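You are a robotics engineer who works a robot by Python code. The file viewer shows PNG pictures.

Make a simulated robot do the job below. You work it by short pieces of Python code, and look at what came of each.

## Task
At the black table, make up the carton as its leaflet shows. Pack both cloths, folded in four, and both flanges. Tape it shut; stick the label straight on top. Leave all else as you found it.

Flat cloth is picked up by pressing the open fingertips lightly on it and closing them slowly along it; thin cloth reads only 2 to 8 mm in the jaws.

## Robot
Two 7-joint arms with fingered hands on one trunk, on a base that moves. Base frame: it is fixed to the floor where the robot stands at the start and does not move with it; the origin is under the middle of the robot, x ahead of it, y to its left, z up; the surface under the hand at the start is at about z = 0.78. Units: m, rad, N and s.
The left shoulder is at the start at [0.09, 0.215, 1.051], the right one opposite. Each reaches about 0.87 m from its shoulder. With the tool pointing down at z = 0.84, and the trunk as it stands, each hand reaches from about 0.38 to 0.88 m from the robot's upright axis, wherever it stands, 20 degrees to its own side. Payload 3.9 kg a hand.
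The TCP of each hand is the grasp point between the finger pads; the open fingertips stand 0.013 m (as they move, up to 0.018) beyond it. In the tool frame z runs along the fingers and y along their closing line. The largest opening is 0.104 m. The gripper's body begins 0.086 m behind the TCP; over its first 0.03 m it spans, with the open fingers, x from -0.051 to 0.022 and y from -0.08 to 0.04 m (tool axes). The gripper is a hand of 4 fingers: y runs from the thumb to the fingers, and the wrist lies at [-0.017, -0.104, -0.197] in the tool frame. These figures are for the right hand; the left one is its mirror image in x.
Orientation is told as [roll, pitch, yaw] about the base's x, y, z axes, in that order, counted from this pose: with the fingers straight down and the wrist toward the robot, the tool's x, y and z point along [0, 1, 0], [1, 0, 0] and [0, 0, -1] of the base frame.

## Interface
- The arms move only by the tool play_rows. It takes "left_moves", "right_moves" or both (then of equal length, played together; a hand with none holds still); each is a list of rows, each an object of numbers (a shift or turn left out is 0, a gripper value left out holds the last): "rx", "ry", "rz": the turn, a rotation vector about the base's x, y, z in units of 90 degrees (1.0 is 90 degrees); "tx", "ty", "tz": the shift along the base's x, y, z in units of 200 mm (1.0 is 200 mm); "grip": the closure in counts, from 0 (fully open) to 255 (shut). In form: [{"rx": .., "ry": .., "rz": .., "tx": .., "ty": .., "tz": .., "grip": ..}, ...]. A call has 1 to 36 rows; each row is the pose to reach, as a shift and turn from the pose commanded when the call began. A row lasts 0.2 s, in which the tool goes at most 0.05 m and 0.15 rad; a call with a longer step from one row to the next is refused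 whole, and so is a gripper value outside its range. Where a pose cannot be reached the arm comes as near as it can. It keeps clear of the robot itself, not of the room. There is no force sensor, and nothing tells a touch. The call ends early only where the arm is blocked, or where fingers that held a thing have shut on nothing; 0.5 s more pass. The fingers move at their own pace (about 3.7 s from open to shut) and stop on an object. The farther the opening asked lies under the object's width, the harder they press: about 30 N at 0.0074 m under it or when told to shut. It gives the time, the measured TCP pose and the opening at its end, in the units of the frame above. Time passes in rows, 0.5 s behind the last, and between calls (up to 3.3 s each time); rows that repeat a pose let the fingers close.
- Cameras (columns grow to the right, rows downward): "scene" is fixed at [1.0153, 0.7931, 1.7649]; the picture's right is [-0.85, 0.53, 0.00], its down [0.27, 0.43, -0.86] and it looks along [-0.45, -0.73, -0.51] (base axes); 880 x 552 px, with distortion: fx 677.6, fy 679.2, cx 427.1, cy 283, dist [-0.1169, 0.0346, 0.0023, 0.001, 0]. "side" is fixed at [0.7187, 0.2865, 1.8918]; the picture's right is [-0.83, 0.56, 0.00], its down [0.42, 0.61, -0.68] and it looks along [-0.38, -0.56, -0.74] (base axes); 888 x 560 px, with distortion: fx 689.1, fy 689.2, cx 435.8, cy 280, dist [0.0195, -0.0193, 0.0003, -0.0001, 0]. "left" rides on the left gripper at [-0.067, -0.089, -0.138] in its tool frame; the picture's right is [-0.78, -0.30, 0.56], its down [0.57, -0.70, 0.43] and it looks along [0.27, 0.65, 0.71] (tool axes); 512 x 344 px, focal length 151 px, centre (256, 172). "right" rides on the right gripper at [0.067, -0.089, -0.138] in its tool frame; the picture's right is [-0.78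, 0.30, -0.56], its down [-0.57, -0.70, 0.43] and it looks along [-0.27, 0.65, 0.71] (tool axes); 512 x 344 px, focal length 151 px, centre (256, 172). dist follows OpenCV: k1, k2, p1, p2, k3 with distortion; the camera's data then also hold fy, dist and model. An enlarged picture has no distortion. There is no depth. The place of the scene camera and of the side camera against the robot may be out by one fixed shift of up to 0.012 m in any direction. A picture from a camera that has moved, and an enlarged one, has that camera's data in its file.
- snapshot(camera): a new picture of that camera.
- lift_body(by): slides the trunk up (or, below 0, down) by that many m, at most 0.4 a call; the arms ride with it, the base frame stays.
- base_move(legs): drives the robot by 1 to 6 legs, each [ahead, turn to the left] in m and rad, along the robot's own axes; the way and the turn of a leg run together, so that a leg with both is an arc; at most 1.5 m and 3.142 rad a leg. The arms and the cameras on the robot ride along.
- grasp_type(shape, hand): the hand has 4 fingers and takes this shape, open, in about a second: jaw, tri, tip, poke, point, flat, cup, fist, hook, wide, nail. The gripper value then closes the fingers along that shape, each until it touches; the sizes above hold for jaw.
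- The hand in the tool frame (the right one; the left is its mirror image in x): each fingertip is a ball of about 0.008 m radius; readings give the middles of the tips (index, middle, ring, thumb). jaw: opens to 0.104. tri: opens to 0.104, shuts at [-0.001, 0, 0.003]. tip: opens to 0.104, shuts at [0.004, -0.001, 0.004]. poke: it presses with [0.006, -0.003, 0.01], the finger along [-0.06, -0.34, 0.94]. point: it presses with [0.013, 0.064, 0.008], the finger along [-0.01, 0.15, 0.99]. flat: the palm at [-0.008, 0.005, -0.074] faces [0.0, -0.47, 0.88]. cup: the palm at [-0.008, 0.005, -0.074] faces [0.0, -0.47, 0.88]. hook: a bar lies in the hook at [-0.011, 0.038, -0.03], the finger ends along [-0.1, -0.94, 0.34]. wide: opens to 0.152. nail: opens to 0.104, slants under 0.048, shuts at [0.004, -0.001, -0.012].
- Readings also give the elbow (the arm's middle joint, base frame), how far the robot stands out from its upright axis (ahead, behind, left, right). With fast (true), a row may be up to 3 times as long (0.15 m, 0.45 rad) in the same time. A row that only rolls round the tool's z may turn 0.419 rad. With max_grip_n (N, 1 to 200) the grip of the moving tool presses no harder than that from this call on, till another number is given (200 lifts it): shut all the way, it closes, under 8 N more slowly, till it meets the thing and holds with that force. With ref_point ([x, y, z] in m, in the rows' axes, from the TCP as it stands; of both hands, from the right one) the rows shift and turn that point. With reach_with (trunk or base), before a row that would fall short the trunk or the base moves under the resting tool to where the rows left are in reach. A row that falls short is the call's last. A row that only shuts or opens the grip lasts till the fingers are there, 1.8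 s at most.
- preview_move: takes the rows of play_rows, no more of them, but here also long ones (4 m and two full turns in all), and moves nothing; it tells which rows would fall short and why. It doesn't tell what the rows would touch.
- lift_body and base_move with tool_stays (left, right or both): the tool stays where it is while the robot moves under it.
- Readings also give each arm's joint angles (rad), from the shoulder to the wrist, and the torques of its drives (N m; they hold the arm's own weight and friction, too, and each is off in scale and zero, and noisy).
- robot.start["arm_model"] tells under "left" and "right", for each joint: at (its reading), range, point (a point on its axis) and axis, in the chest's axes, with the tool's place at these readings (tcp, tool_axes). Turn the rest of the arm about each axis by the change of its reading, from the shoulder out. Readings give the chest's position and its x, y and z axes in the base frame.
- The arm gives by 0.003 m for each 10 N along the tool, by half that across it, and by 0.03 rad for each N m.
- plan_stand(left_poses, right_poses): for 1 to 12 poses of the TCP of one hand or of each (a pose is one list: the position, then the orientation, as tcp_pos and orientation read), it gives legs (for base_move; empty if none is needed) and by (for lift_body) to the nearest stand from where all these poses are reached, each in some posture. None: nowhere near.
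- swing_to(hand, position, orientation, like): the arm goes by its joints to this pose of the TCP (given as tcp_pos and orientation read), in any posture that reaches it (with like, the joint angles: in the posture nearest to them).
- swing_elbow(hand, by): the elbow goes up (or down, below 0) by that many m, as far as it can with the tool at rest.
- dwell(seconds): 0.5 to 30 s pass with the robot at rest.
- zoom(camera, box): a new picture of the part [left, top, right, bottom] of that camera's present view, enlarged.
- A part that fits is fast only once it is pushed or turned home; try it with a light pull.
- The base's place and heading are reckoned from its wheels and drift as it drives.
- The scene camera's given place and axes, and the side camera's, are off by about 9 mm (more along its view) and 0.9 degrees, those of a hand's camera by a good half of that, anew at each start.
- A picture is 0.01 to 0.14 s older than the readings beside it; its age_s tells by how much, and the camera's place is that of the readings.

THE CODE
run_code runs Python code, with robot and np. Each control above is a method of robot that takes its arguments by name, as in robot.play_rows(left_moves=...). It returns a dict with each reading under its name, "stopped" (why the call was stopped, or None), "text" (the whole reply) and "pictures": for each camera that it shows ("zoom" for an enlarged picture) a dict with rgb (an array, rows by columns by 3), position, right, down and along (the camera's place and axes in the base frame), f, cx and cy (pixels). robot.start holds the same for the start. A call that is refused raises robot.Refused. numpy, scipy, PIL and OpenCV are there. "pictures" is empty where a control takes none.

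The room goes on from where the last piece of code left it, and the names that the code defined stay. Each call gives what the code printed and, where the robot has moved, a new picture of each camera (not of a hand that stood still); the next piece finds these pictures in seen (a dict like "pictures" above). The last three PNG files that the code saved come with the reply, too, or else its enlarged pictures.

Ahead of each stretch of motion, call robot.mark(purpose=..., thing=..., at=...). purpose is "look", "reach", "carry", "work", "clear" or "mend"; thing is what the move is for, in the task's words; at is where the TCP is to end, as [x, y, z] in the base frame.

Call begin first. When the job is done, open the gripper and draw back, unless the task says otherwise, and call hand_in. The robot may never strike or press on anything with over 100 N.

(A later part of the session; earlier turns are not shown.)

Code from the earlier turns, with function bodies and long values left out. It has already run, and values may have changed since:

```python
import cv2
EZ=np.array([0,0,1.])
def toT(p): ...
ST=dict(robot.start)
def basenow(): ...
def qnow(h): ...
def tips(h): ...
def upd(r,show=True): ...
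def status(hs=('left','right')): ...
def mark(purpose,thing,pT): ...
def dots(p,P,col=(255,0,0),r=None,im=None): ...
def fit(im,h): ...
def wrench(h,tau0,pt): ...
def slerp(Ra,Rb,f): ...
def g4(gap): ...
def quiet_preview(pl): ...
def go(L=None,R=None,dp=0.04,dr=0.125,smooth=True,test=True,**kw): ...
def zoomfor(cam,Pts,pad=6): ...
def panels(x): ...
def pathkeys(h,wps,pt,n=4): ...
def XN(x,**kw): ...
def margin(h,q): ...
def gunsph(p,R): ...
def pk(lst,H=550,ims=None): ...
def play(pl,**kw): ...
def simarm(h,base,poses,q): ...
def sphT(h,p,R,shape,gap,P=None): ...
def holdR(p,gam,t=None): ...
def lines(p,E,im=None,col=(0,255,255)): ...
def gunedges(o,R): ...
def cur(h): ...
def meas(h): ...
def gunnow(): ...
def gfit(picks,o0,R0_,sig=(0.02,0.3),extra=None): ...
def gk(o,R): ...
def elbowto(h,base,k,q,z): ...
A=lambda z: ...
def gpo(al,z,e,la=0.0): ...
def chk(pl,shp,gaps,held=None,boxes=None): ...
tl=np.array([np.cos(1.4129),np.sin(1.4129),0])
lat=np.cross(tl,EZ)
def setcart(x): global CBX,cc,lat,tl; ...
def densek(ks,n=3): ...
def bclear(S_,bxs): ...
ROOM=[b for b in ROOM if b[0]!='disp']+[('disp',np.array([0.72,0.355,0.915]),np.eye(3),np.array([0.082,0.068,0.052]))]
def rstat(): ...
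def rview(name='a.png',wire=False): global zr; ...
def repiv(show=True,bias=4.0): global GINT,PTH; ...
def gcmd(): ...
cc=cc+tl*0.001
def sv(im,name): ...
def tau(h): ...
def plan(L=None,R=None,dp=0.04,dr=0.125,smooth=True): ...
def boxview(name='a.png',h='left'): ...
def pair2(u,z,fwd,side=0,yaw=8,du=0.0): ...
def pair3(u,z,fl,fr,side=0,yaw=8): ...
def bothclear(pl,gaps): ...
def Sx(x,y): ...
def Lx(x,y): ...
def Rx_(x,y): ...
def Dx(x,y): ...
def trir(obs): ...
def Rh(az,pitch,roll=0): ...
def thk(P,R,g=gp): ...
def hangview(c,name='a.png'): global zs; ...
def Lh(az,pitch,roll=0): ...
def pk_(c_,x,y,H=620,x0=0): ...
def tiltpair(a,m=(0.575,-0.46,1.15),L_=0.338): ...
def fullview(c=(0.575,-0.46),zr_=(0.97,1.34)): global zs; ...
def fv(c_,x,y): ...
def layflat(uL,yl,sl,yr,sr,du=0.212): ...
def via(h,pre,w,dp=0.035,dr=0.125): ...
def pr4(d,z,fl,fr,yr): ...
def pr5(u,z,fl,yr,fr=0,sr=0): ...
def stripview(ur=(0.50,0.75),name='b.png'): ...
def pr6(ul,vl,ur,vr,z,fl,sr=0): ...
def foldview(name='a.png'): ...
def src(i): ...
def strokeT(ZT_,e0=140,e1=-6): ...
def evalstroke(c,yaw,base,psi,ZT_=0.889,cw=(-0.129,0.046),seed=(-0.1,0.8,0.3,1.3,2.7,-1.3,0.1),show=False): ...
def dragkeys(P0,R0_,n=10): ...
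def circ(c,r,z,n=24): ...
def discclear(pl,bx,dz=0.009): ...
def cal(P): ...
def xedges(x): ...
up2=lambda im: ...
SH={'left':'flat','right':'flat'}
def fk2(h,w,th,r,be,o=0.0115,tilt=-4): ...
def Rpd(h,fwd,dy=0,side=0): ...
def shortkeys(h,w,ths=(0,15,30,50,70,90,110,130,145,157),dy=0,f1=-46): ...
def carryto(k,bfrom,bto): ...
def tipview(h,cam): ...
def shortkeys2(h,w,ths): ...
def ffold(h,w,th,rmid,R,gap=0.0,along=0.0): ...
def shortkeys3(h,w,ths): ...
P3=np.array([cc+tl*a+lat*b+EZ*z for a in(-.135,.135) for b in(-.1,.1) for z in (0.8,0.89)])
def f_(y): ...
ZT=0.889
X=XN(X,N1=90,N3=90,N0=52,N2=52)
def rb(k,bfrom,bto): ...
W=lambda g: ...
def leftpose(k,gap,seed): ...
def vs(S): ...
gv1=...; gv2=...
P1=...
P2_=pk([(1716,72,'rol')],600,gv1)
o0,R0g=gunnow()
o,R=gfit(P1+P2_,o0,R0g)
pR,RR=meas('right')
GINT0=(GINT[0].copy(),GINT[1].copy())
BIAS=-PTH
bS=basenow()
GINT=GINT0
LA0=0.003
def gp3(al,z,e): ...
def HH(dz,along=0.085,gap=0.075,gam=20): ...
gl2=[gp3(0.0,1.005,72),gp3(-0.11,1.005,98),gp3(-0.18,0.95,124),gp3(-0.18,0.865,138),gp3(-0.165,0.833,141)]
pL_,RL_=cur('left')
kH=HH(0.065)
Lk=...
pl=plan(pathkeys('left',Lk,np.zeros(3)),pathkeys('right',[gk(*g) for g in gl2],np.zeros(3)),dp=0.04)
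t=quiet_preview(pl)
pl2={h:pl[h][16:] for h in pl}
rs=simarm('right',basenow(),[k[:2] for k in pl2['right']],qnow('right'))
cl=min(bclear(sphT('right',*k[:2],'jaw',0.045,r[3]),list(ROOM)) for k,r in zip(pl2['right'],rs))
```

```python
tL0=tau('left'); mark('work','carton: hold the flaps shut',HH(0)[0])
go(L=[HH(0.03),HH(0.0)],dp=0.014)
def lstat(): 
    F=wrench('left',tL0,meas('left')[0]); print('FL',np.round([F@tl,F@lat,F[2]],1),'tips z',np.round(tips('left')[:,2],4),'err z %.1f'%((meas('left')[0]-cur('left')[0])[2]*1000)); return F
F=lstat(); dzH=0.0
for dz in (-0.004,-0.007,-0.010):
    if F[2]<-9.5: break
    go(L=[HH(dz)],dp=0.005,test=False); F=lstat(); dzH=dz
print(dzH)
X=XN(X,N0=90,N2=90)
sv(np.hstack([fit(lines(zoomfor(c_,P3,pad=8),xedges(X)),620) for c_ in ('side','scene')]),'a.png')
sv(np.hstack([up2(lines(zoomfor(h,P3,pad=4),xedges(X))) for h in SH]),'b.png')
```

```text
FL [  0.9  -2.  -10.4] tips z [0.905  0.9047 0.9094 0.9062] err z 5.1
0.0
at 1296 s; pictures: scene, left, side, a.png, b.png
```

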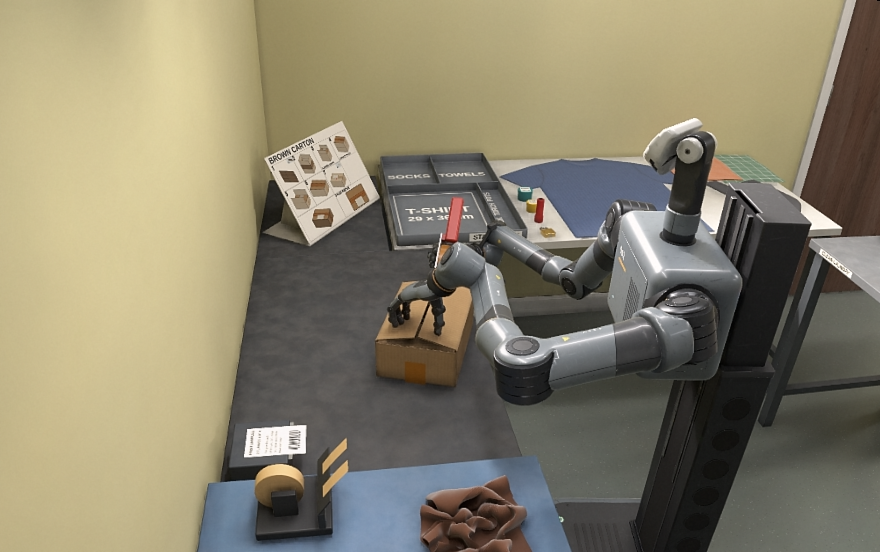

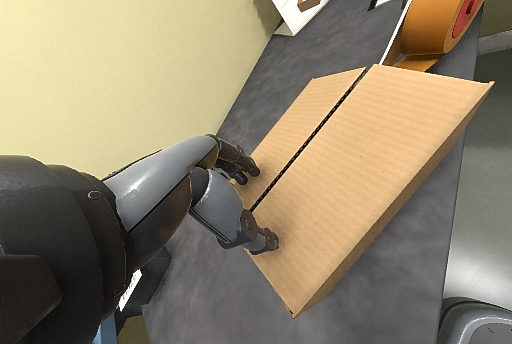

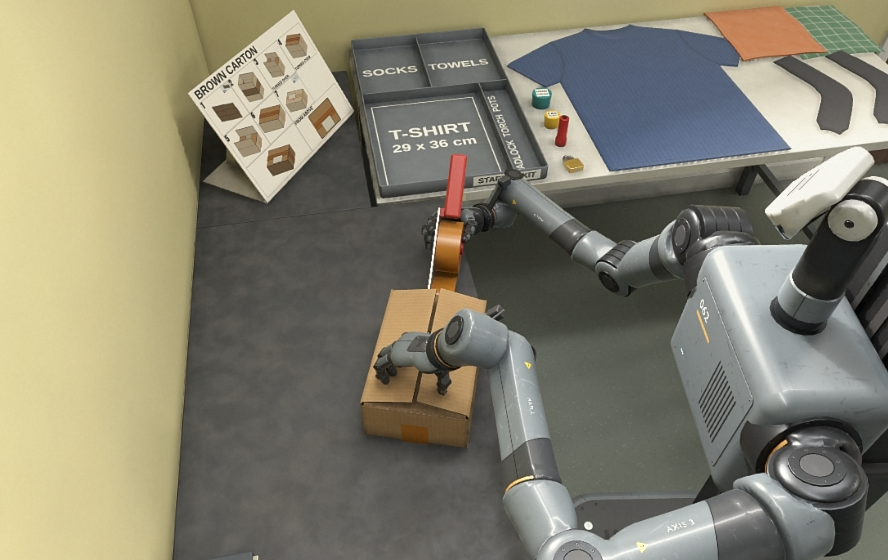

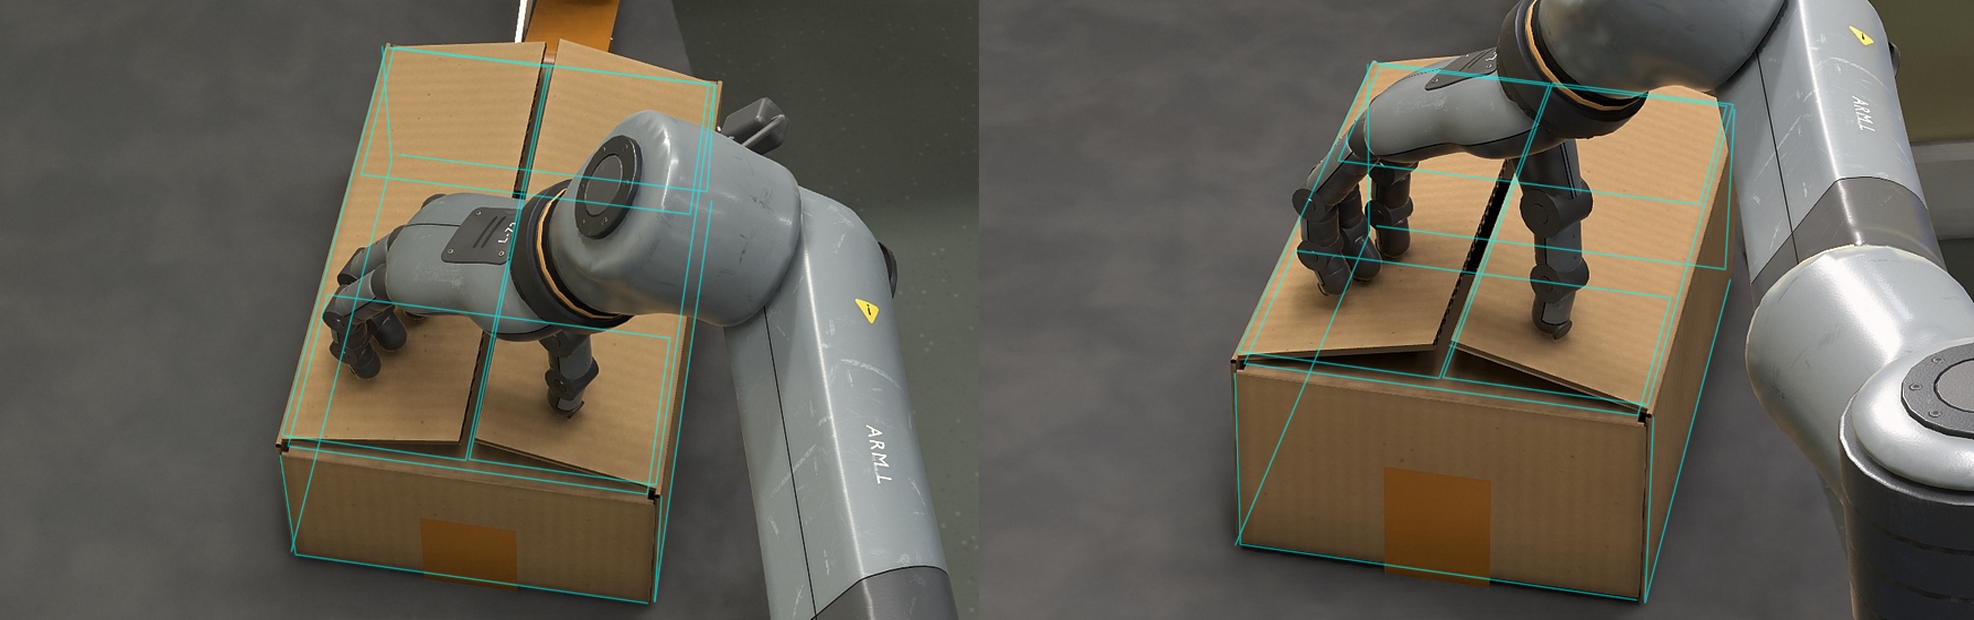

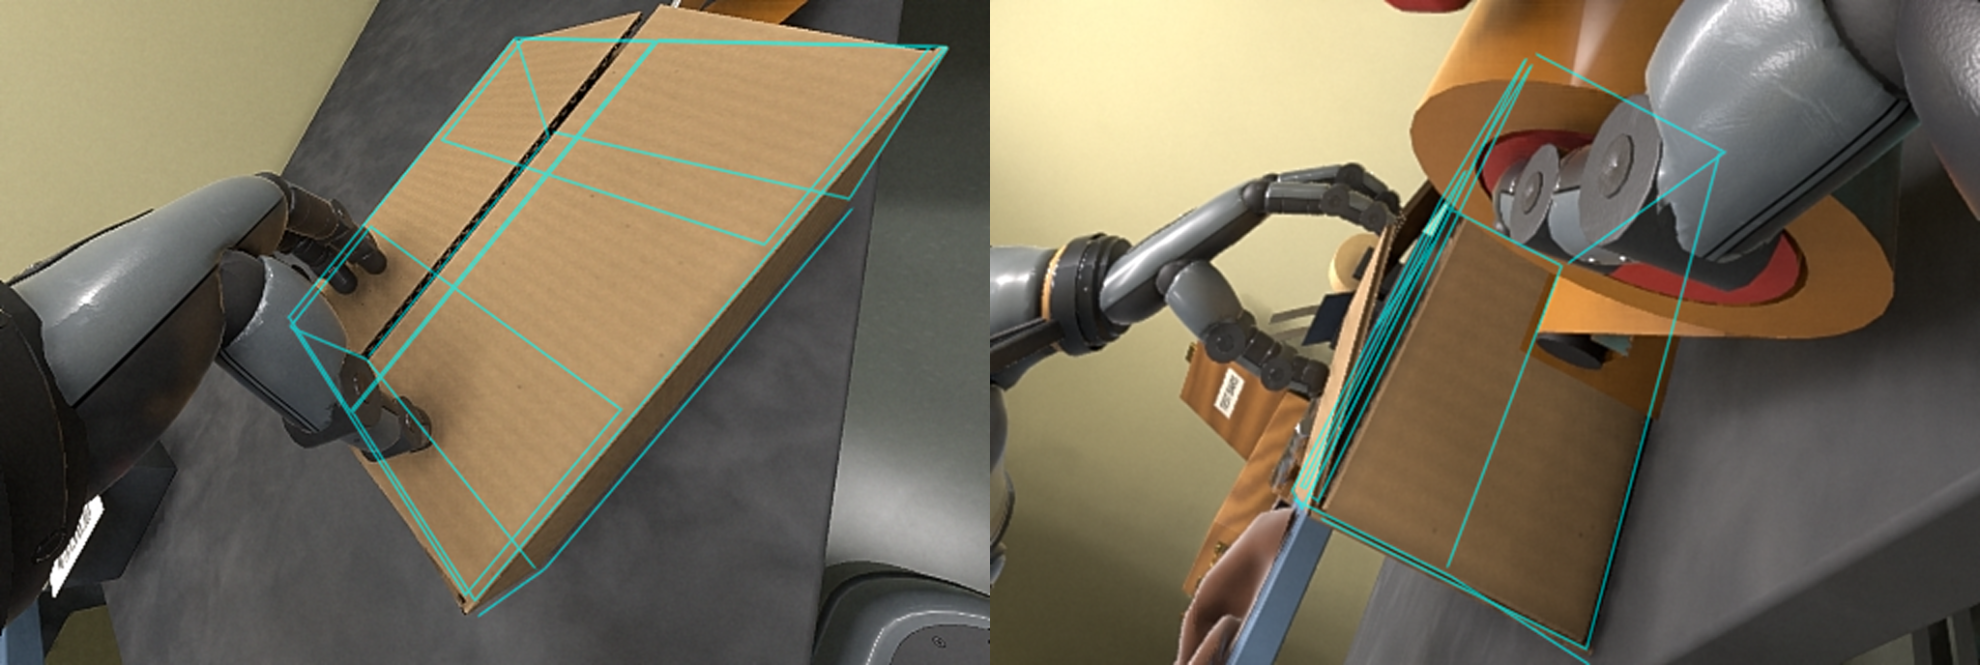

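```python
def HH(dz,along=0.085,gap=0.075,gam=20,p=89): return (cc+tl*along+EZ*(ZT+0.015+dz),holdR(p,gam),g4(gap))
go(L=[HH(-0.012)],dp=0.005,test=False); F=lstat(); dzH=-0.012
sv(np.hstack([fit(lines(zoomfor(c_,P3,pad=8),xedges(X)),620) for c_ in ('side','scene')]),'a.png')
sv(np.hstack([up2(A(zoomfor(h,P3,pad=4))) for h in SH]),'b.png')
```

```text
FL [  0.6  -1.2 -12.5] tips z [0.8955 0.8958 0.8996 0.895 ] err z 6.6
at 1297 s; pictures: scene, left, side, a.png, b.png
```

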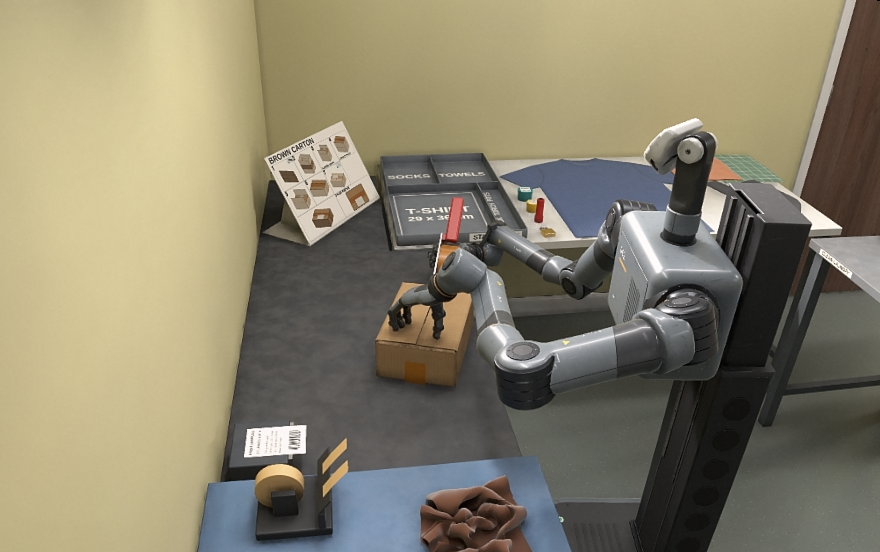

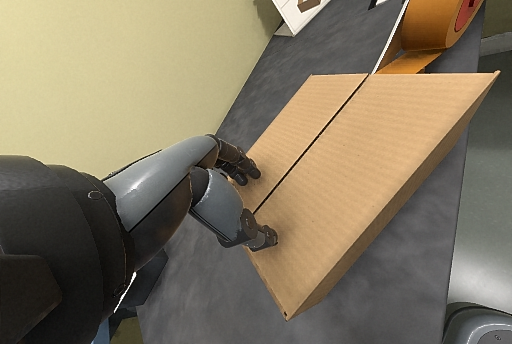

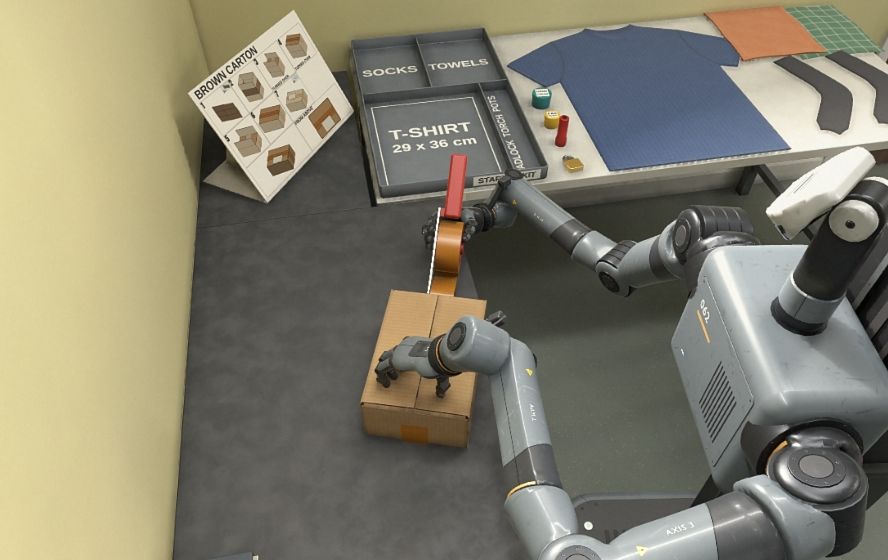

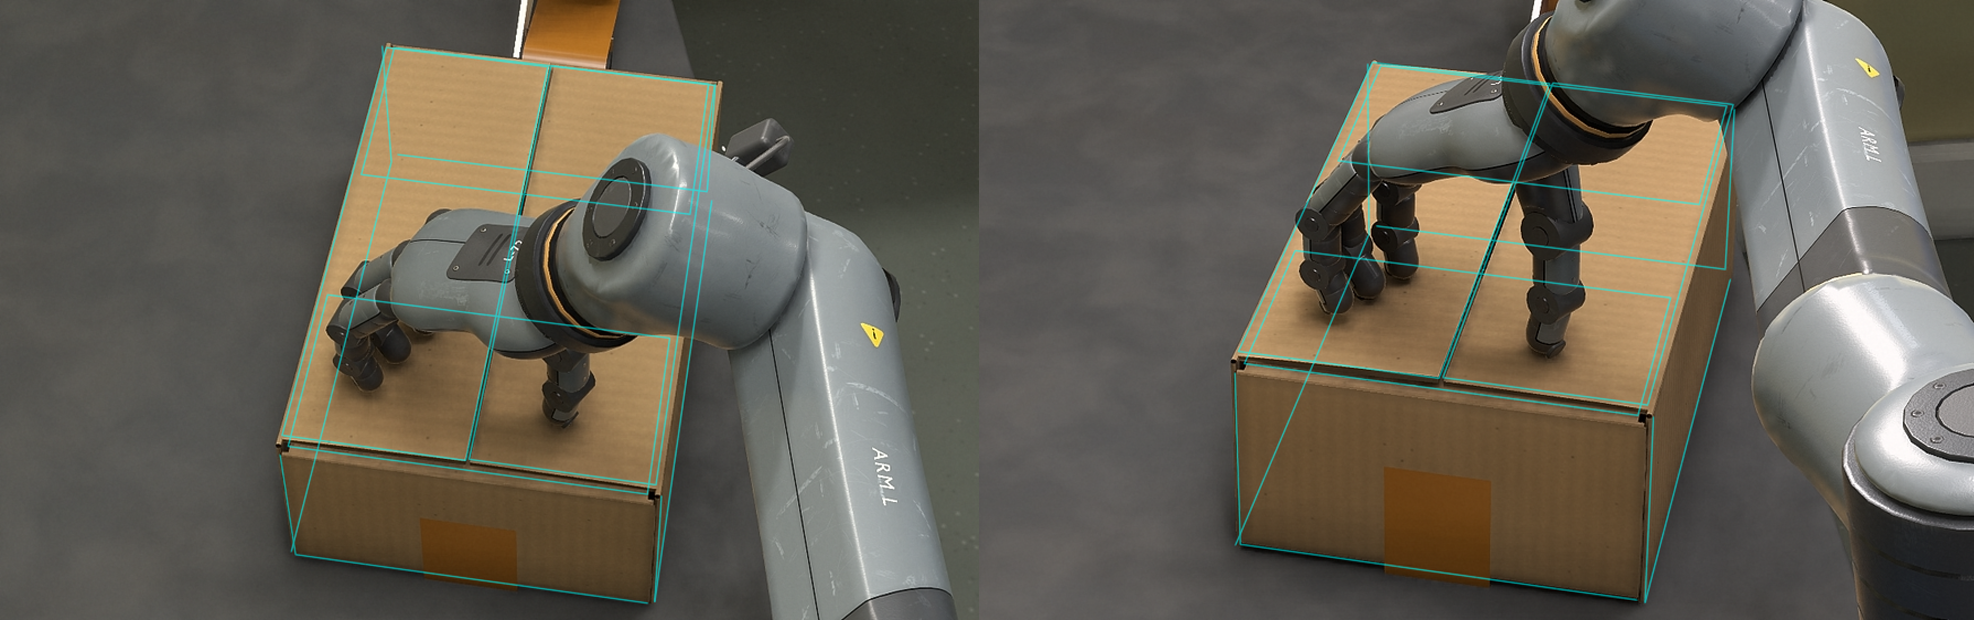

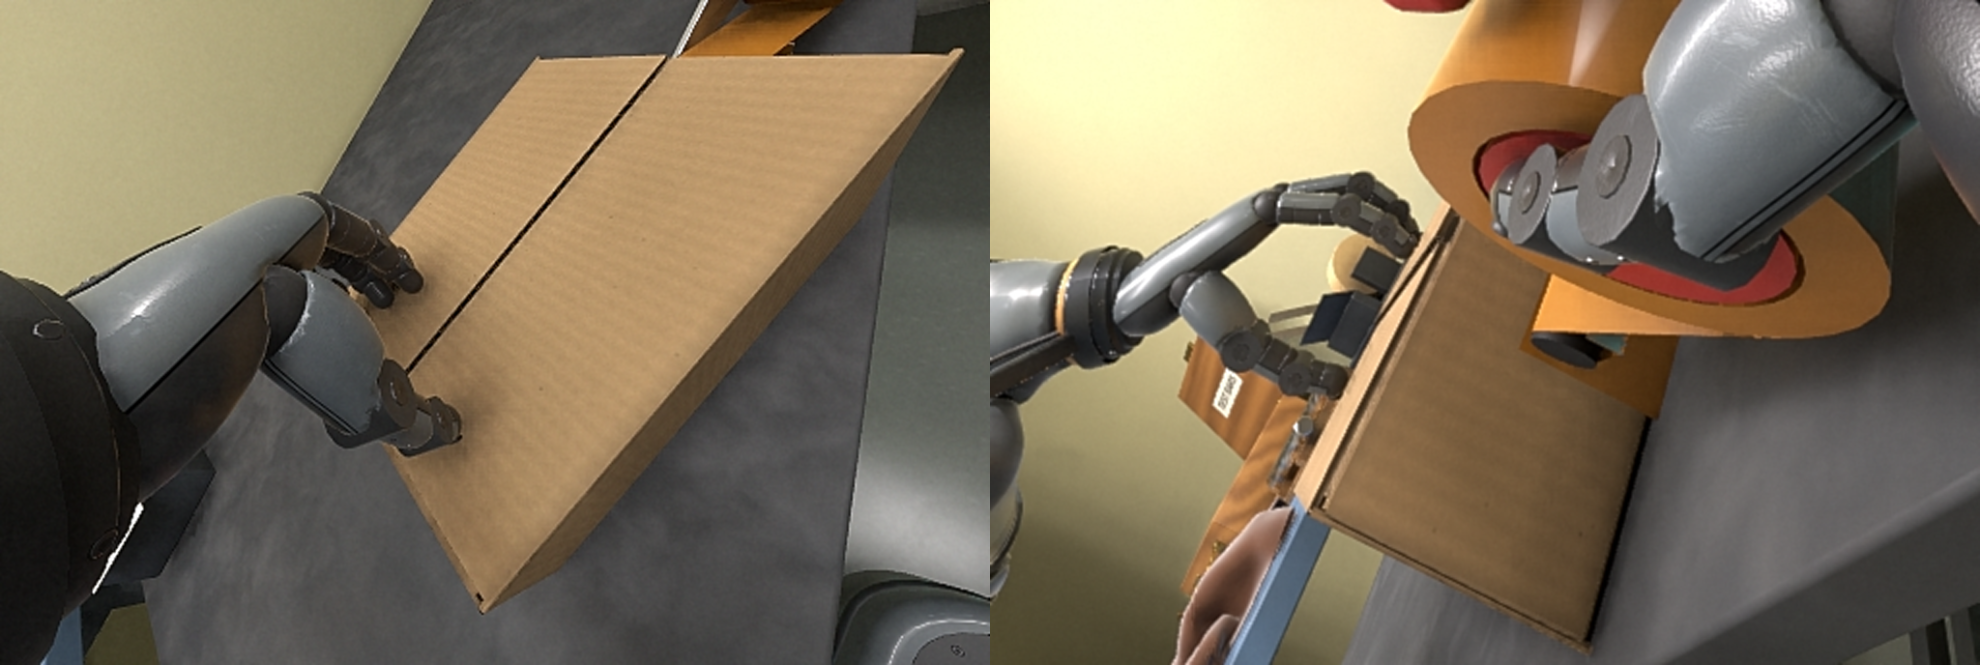

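```python
ZT=0.8875; setcart([cc[0],cc[1],np.arctan2(tl[1],tl[0])]); LA0=0.005
mark('work','tape gun: start the tail on the right end wall',gk(*gp3(-0.14,0.828,143))[0])
pl=plan(None,[gk(*gp3(-0.151,0.828,143))],dp=0.008,smooth=False); chk(pl,{'left':'jaw','right':'jaw'},{'left':0.075,'right':0.045},'right',list(ROOM))
play(pl); tR0=tau('right'); rstat()
go(None,[gk(*gp3(-0.139,0.828,143))],dp=0.004,smooth=False); rstat(); repiv(); print(gcmd()); rstat(); lstat(); rview('a.png',True)
```

```text
right n 2 ik 0.0000 m 0.38 [ 0.1  0.5  0.9  1.1  2.  -1.6  0.2] box [(13, 1, 'table'), (18, 0, 'table'), (55, 0, 'white'), (61, 1, 'white')]
arms [296, 295]
gun-other [224, 218]
gun-box [(10, 1, 'table'), (15, 0, 'table'), (185, 0, 'white')]
roller al,lat,z [-0.1526  0.0042  0.8268] F tl,lat,z [0. 0. 0.] gap 0.0416
roller al,lat,z [-0.1397  0.0044  0.8263] F tl,lat,z [0.1 0.1 0. ] gap 0.0416
pivot -1.9 iou 0.86 elev 143.2
(np.float64(-0.13883765758019798), np.float64(0.8285324192654745), np.float64(143.2484052661089))
roller al,lat,z [-0.1395  0.0044  0.8269] F tl,lat,z [0.1 0.1 0. ] gap 0.0416
FL [  0.8  -3.  -11.4] tips z [0.8951 0.8964 0.8995 0.8951] err z 6.3
at 1300 s; pictures: scene, right, side, a.png
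```

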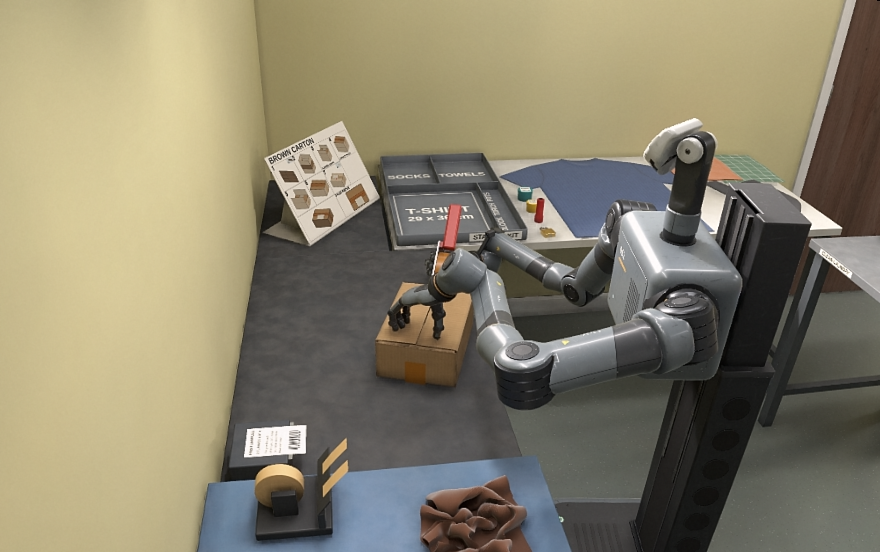

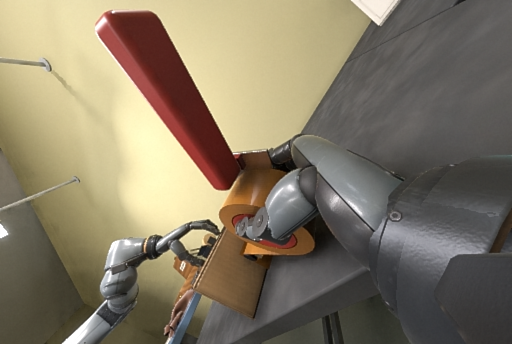

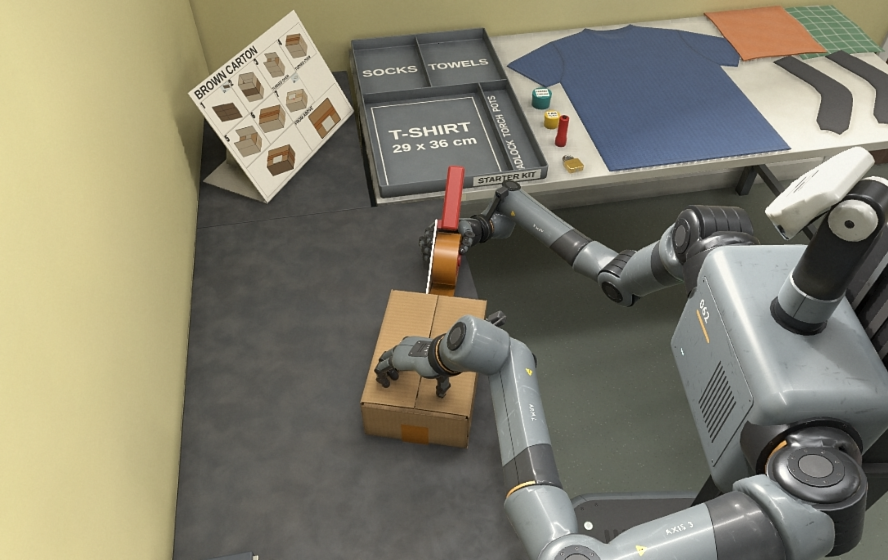

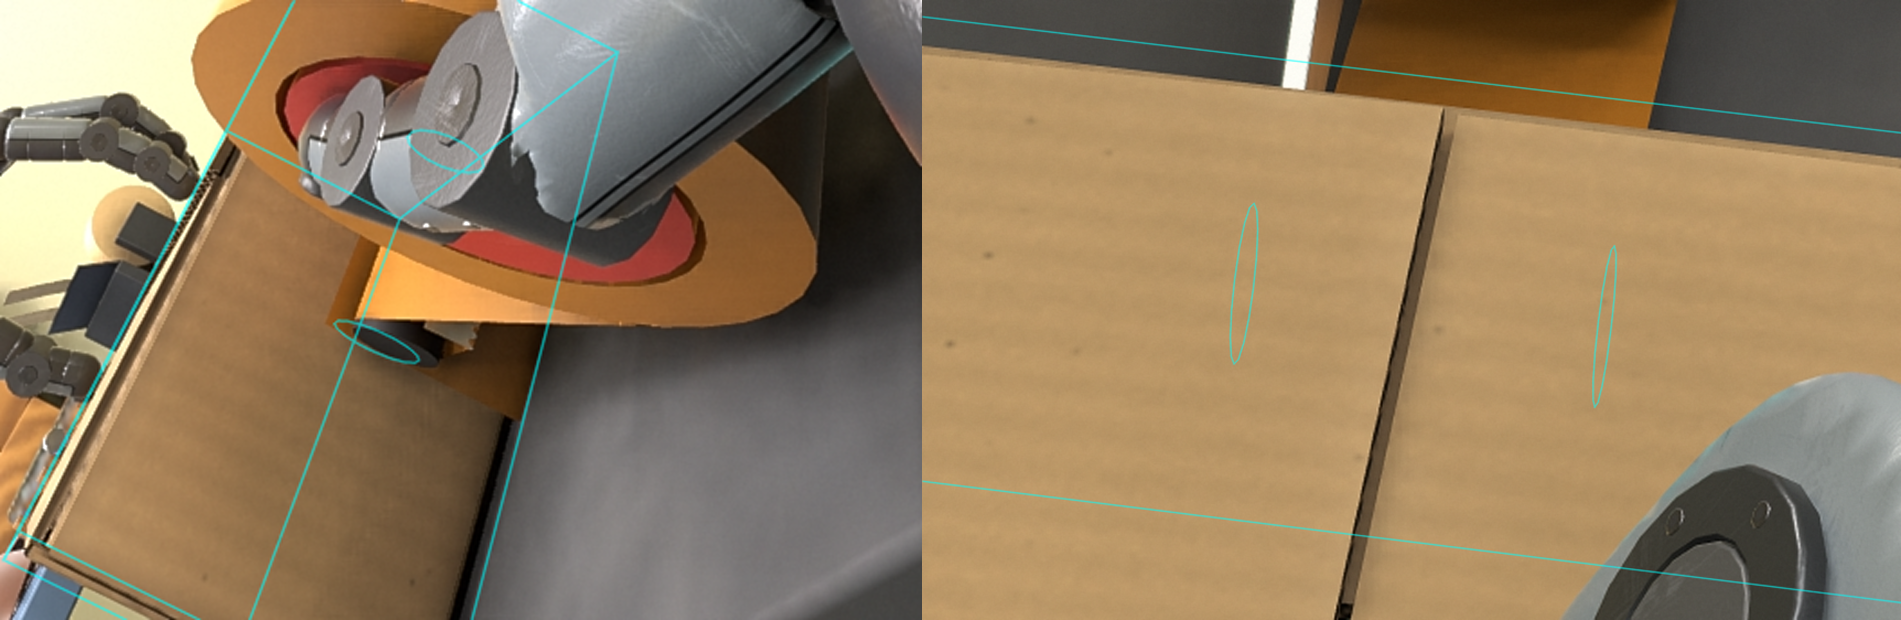

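```python
def rF():
    o,R=gunnow(); F=wrench('right',tR0,o); return np.array([F@tl,F@lat,F[2]])
for al in (-0.136,-0.133,-0.130,-0.127):
    go(None,[gk(*gp3(al,0.829,143))],dp=0.004,smooth=False,test=False); rstat()
    if rF()[0]>5.5: break
repiv(); print(gcmd()); rstat(); lstat(); rview('a.png',True)
```

```text
roller al,lat,z [-0.1381  0.0042  0.8278] F tl,lat,z [ 3.   0.1 -0.3] gap 0.0416
roller al,lat,z [-0.1361  0.0053  0.828 ] F tl,lat,z [ 4.2  0.2 -0.4] gap 0.0416
roller al,lat,z [-0.1335  0.0048  0.8279] F tl,lat,z [ 5.2  0.  -0.5] gap 0.0416
roller al,lat,z [-0.1311  0.0051  0.8274] F tl,lat,z [ 5.4  0.2 -0.3] gap 0.0416
pivot 6.2 iou 0.86 elev 134.7
(np.float64(-0.13380968625077427), np.float64(0.8117769273377805), np.float64(134.99815949381122))
roller al,lat,z [-0.138   0.0051  0.8103] F tl,lat,z [ 5.5  0.2 -0.6] gap 0.0416
FL [  0.1  -2.6 -12.1] tips z [0.8949 0.8962 0.8993 0.8951] err z 6.2
at 1303 s; pictures: scene, right, side, a.png
```

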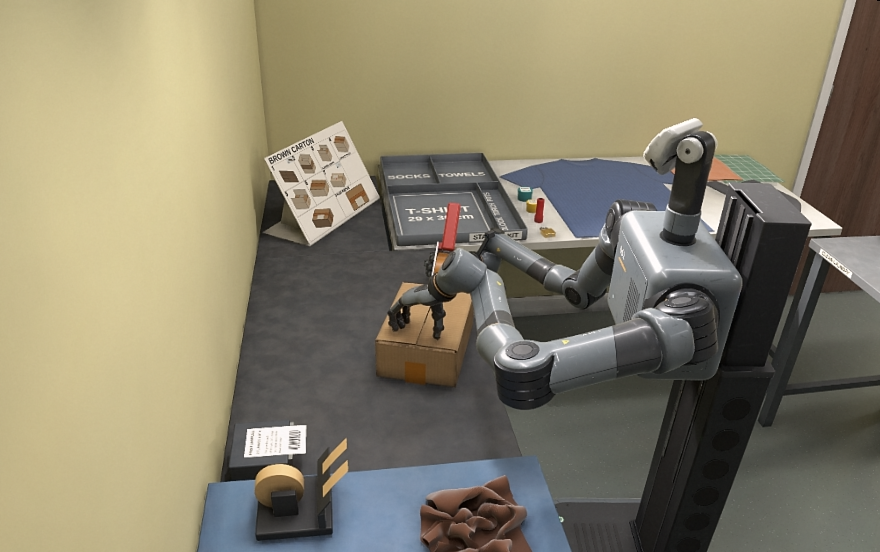

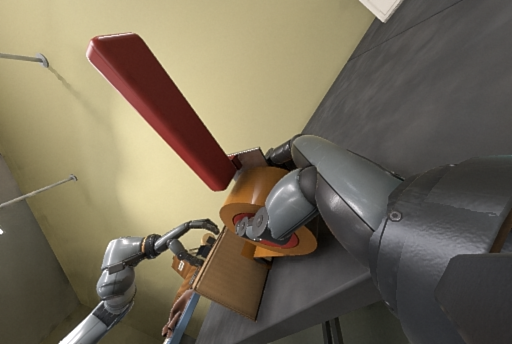

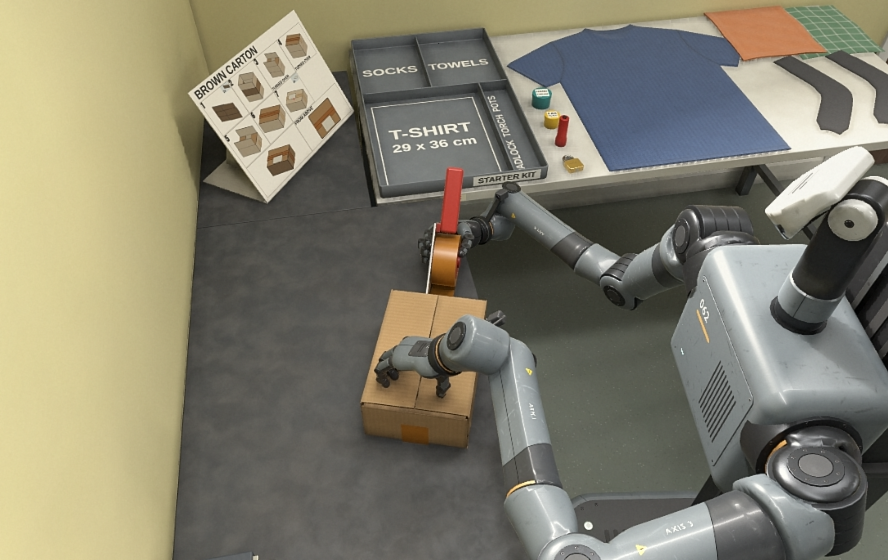

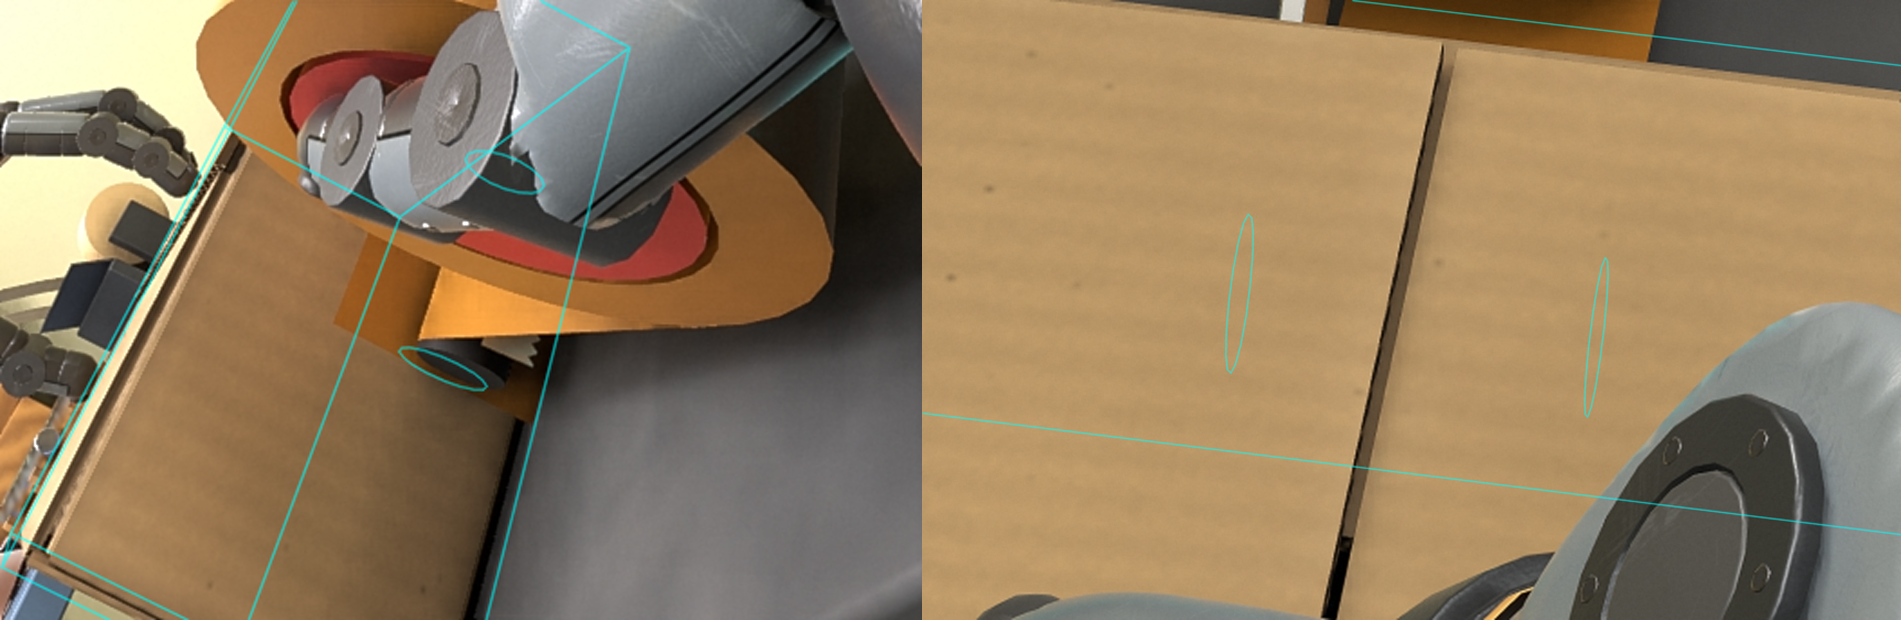

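```python
al,z,e=gcmd()
ks=[gk(*gp3(al+0.0005,z+0.012,e+4)),gk(*gp3(al+0.001,z+0.032,e+12))]
pl=plan(None,ks,dp=0.008,dr=0.04); chk(pl,{'left':'jaw','right':'jaw'},{'left':0.075,'right':0.045},'right',list(ROOM)); t=quiet_preview(pl); assert t.startswith('every row'),t
rs=simarm('right',basenow(),[k[:2] for k in pl['right']],qnow('right')); cl=min(bclear(sphT('right',*k[:2],'jaw',0.045,r[3]),list(ROOM)) for k,r in zip(pl['right'],rs)); print(cl)
if cl[0]>=6:
    mark('work','tape up the right end wall',ks[-1][0]); play(pl); repiv(); print(gcmd()); rstat(); rview('a.png')
```

```text
right n 7 ik 0.0000 m 0.40 [ 0.1  0.4  0.9  1.2  2.1 -1.6  0.2] box [(-3, 6, 'table'), (-2, 5, 'table'), (0, 4, 'table'), (3, 3, 'table')]
arms [292, 293, 293, 294, 293, 292, 291]
gun-other [206, 204, 202, 200, 199, 197, 197]
gun-box [(11, 0, 'table'), (13, 1, 'table'), (15, 2, 'table')]
(-3, 'table', 'palm')
at 1303 s; pictures: scene, side
```

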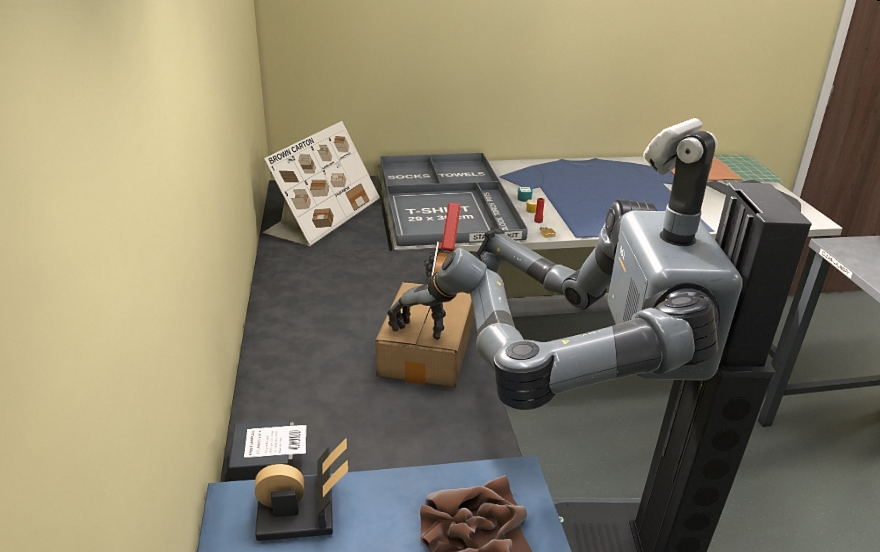

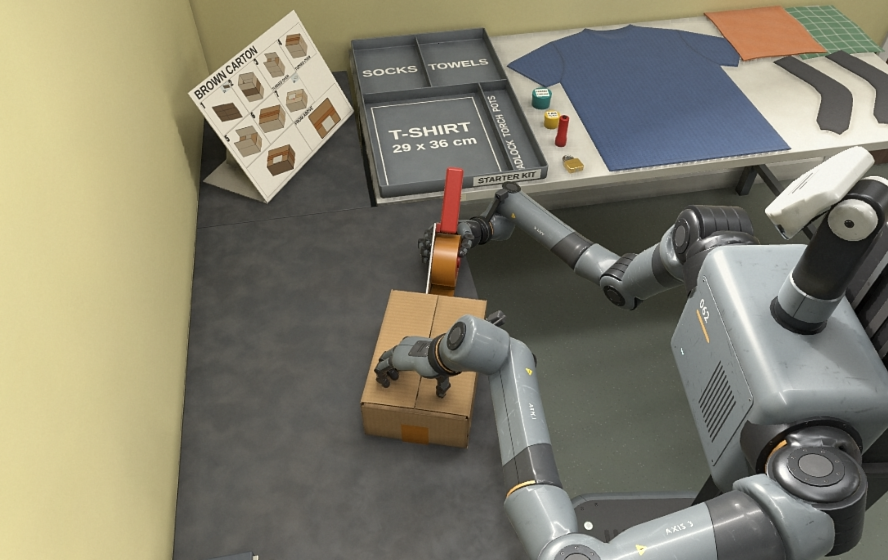

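```python
ks=[gk(*gp3(al+0.0005,z+0.014,e+3)),gk(*gp3(al+0.001,z+0.036,e+8))]
pl=plan(None,ks,dp=0.007,dr=0.04); t=quiet_preview(pl); assert t.startswith('every row'),t
rs=simarm('right',basenow(),[k[:2] for k in pl['right']],qnow('right')); cl=[bclear(sphT('right',*k[:2],'jaw',0.045,r[3]),list(ROOM))[0] for k,r in zip(pl['right'],rs)]; print(cl)
if min(cl)>=6:
    mark('work','tape up the right end wall',ks[-1][0]); play(pl); repiv(); print(gcmd()); rstat(); rview('a.png')
```

```text
[11, 12, 11, 11, 11]
pivot 10.2 iou 0.83 elev 138.5
(np.float64(-0.13591975251635213), np.float64(0.8390301940361216), np.float64(138.9962758518823))
roller al,lat,z [-0.1387  0.0049  0.8361] F tl,lat,z [5.2 0.7 0.6] gap 0.0416
at 1304 s; pictures: scene, right, side, a.png
```

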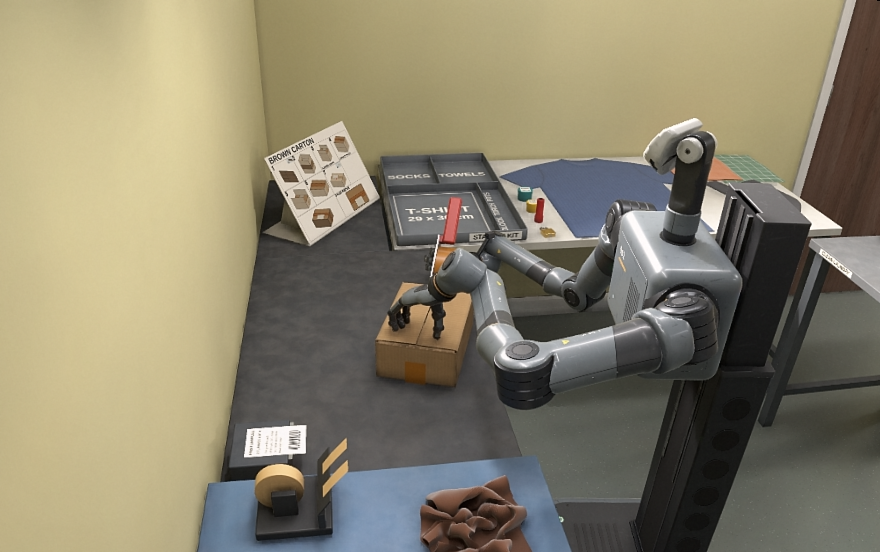

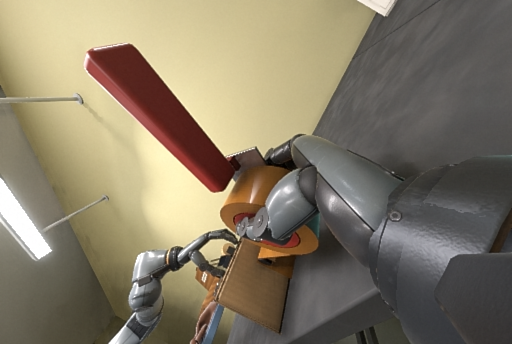

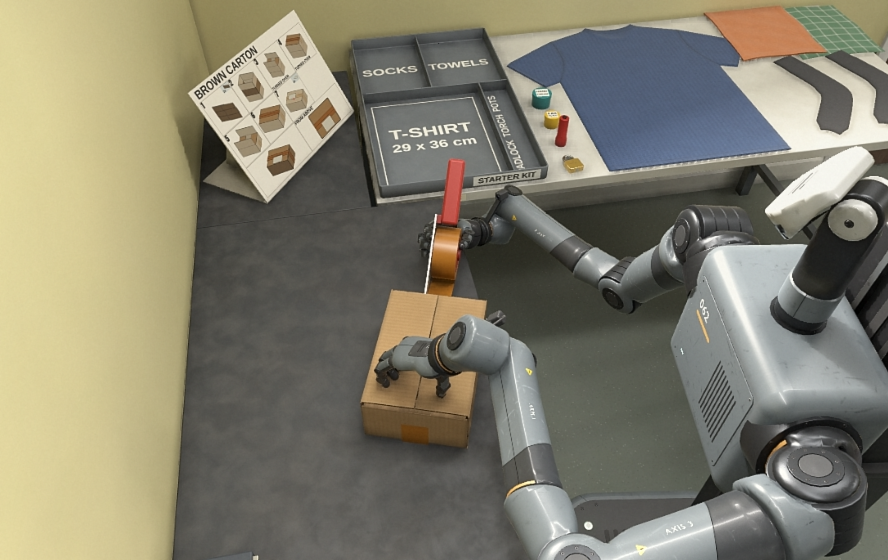

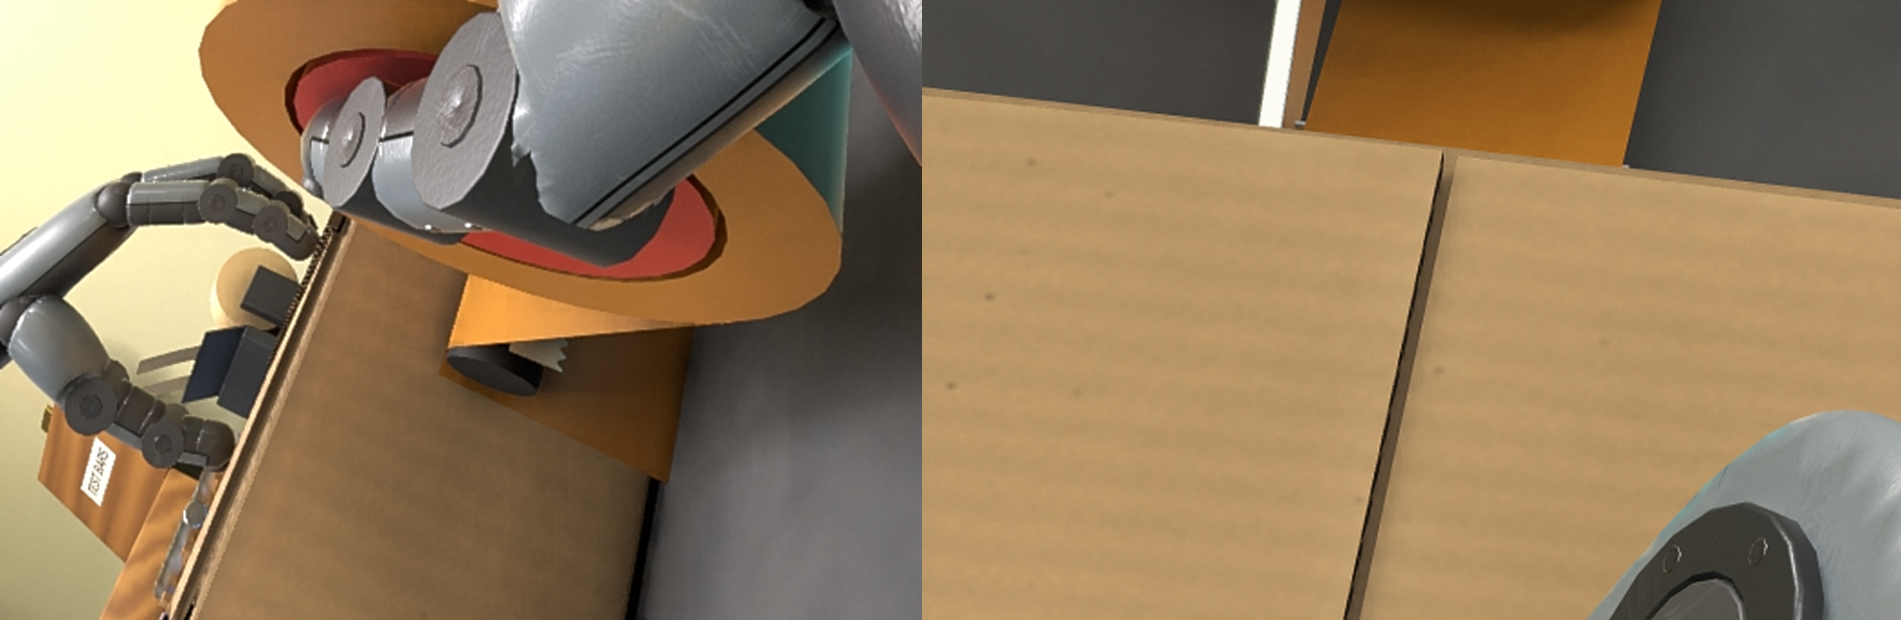

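```python
ks=[gk(*gp3(-0.1345,0.850,142)),gk(*gp3(-0.134,0.863,145.5))]
pl=plan(None,ks,dp=0.007,dr=0.04); t=quiet_preview(pl); assert t.startswith('every row'),t
rs=simarm('right',basenow(),[k[:2] for k in pl['right']],qnow('right')); cl=[bclear(sphT('right',*k[:2],'jaw',0.045,r[3]),list(ROOM))[0] for k,r in zip(pl['right'],rs)]; print(cl)
if min(cl)>=6:
    play(pl); repiv(); print(gcmd()); rstat(); rview('a.png')
```

```text
[9, 8, 6]
pivot 11.7 iou 0.83 elev 143.6
(np.float64(-0.13493943652079063), np.float64(0.8596296995936253), np.float64(143.99919239693298))
roller al,lat,z [-0.1387  0.0046  0.857 ] F tl,lat,z [6.5 0.8 0.9] gap 0.0416
at 1305 s; pictures: scene, right, side, a.png
```

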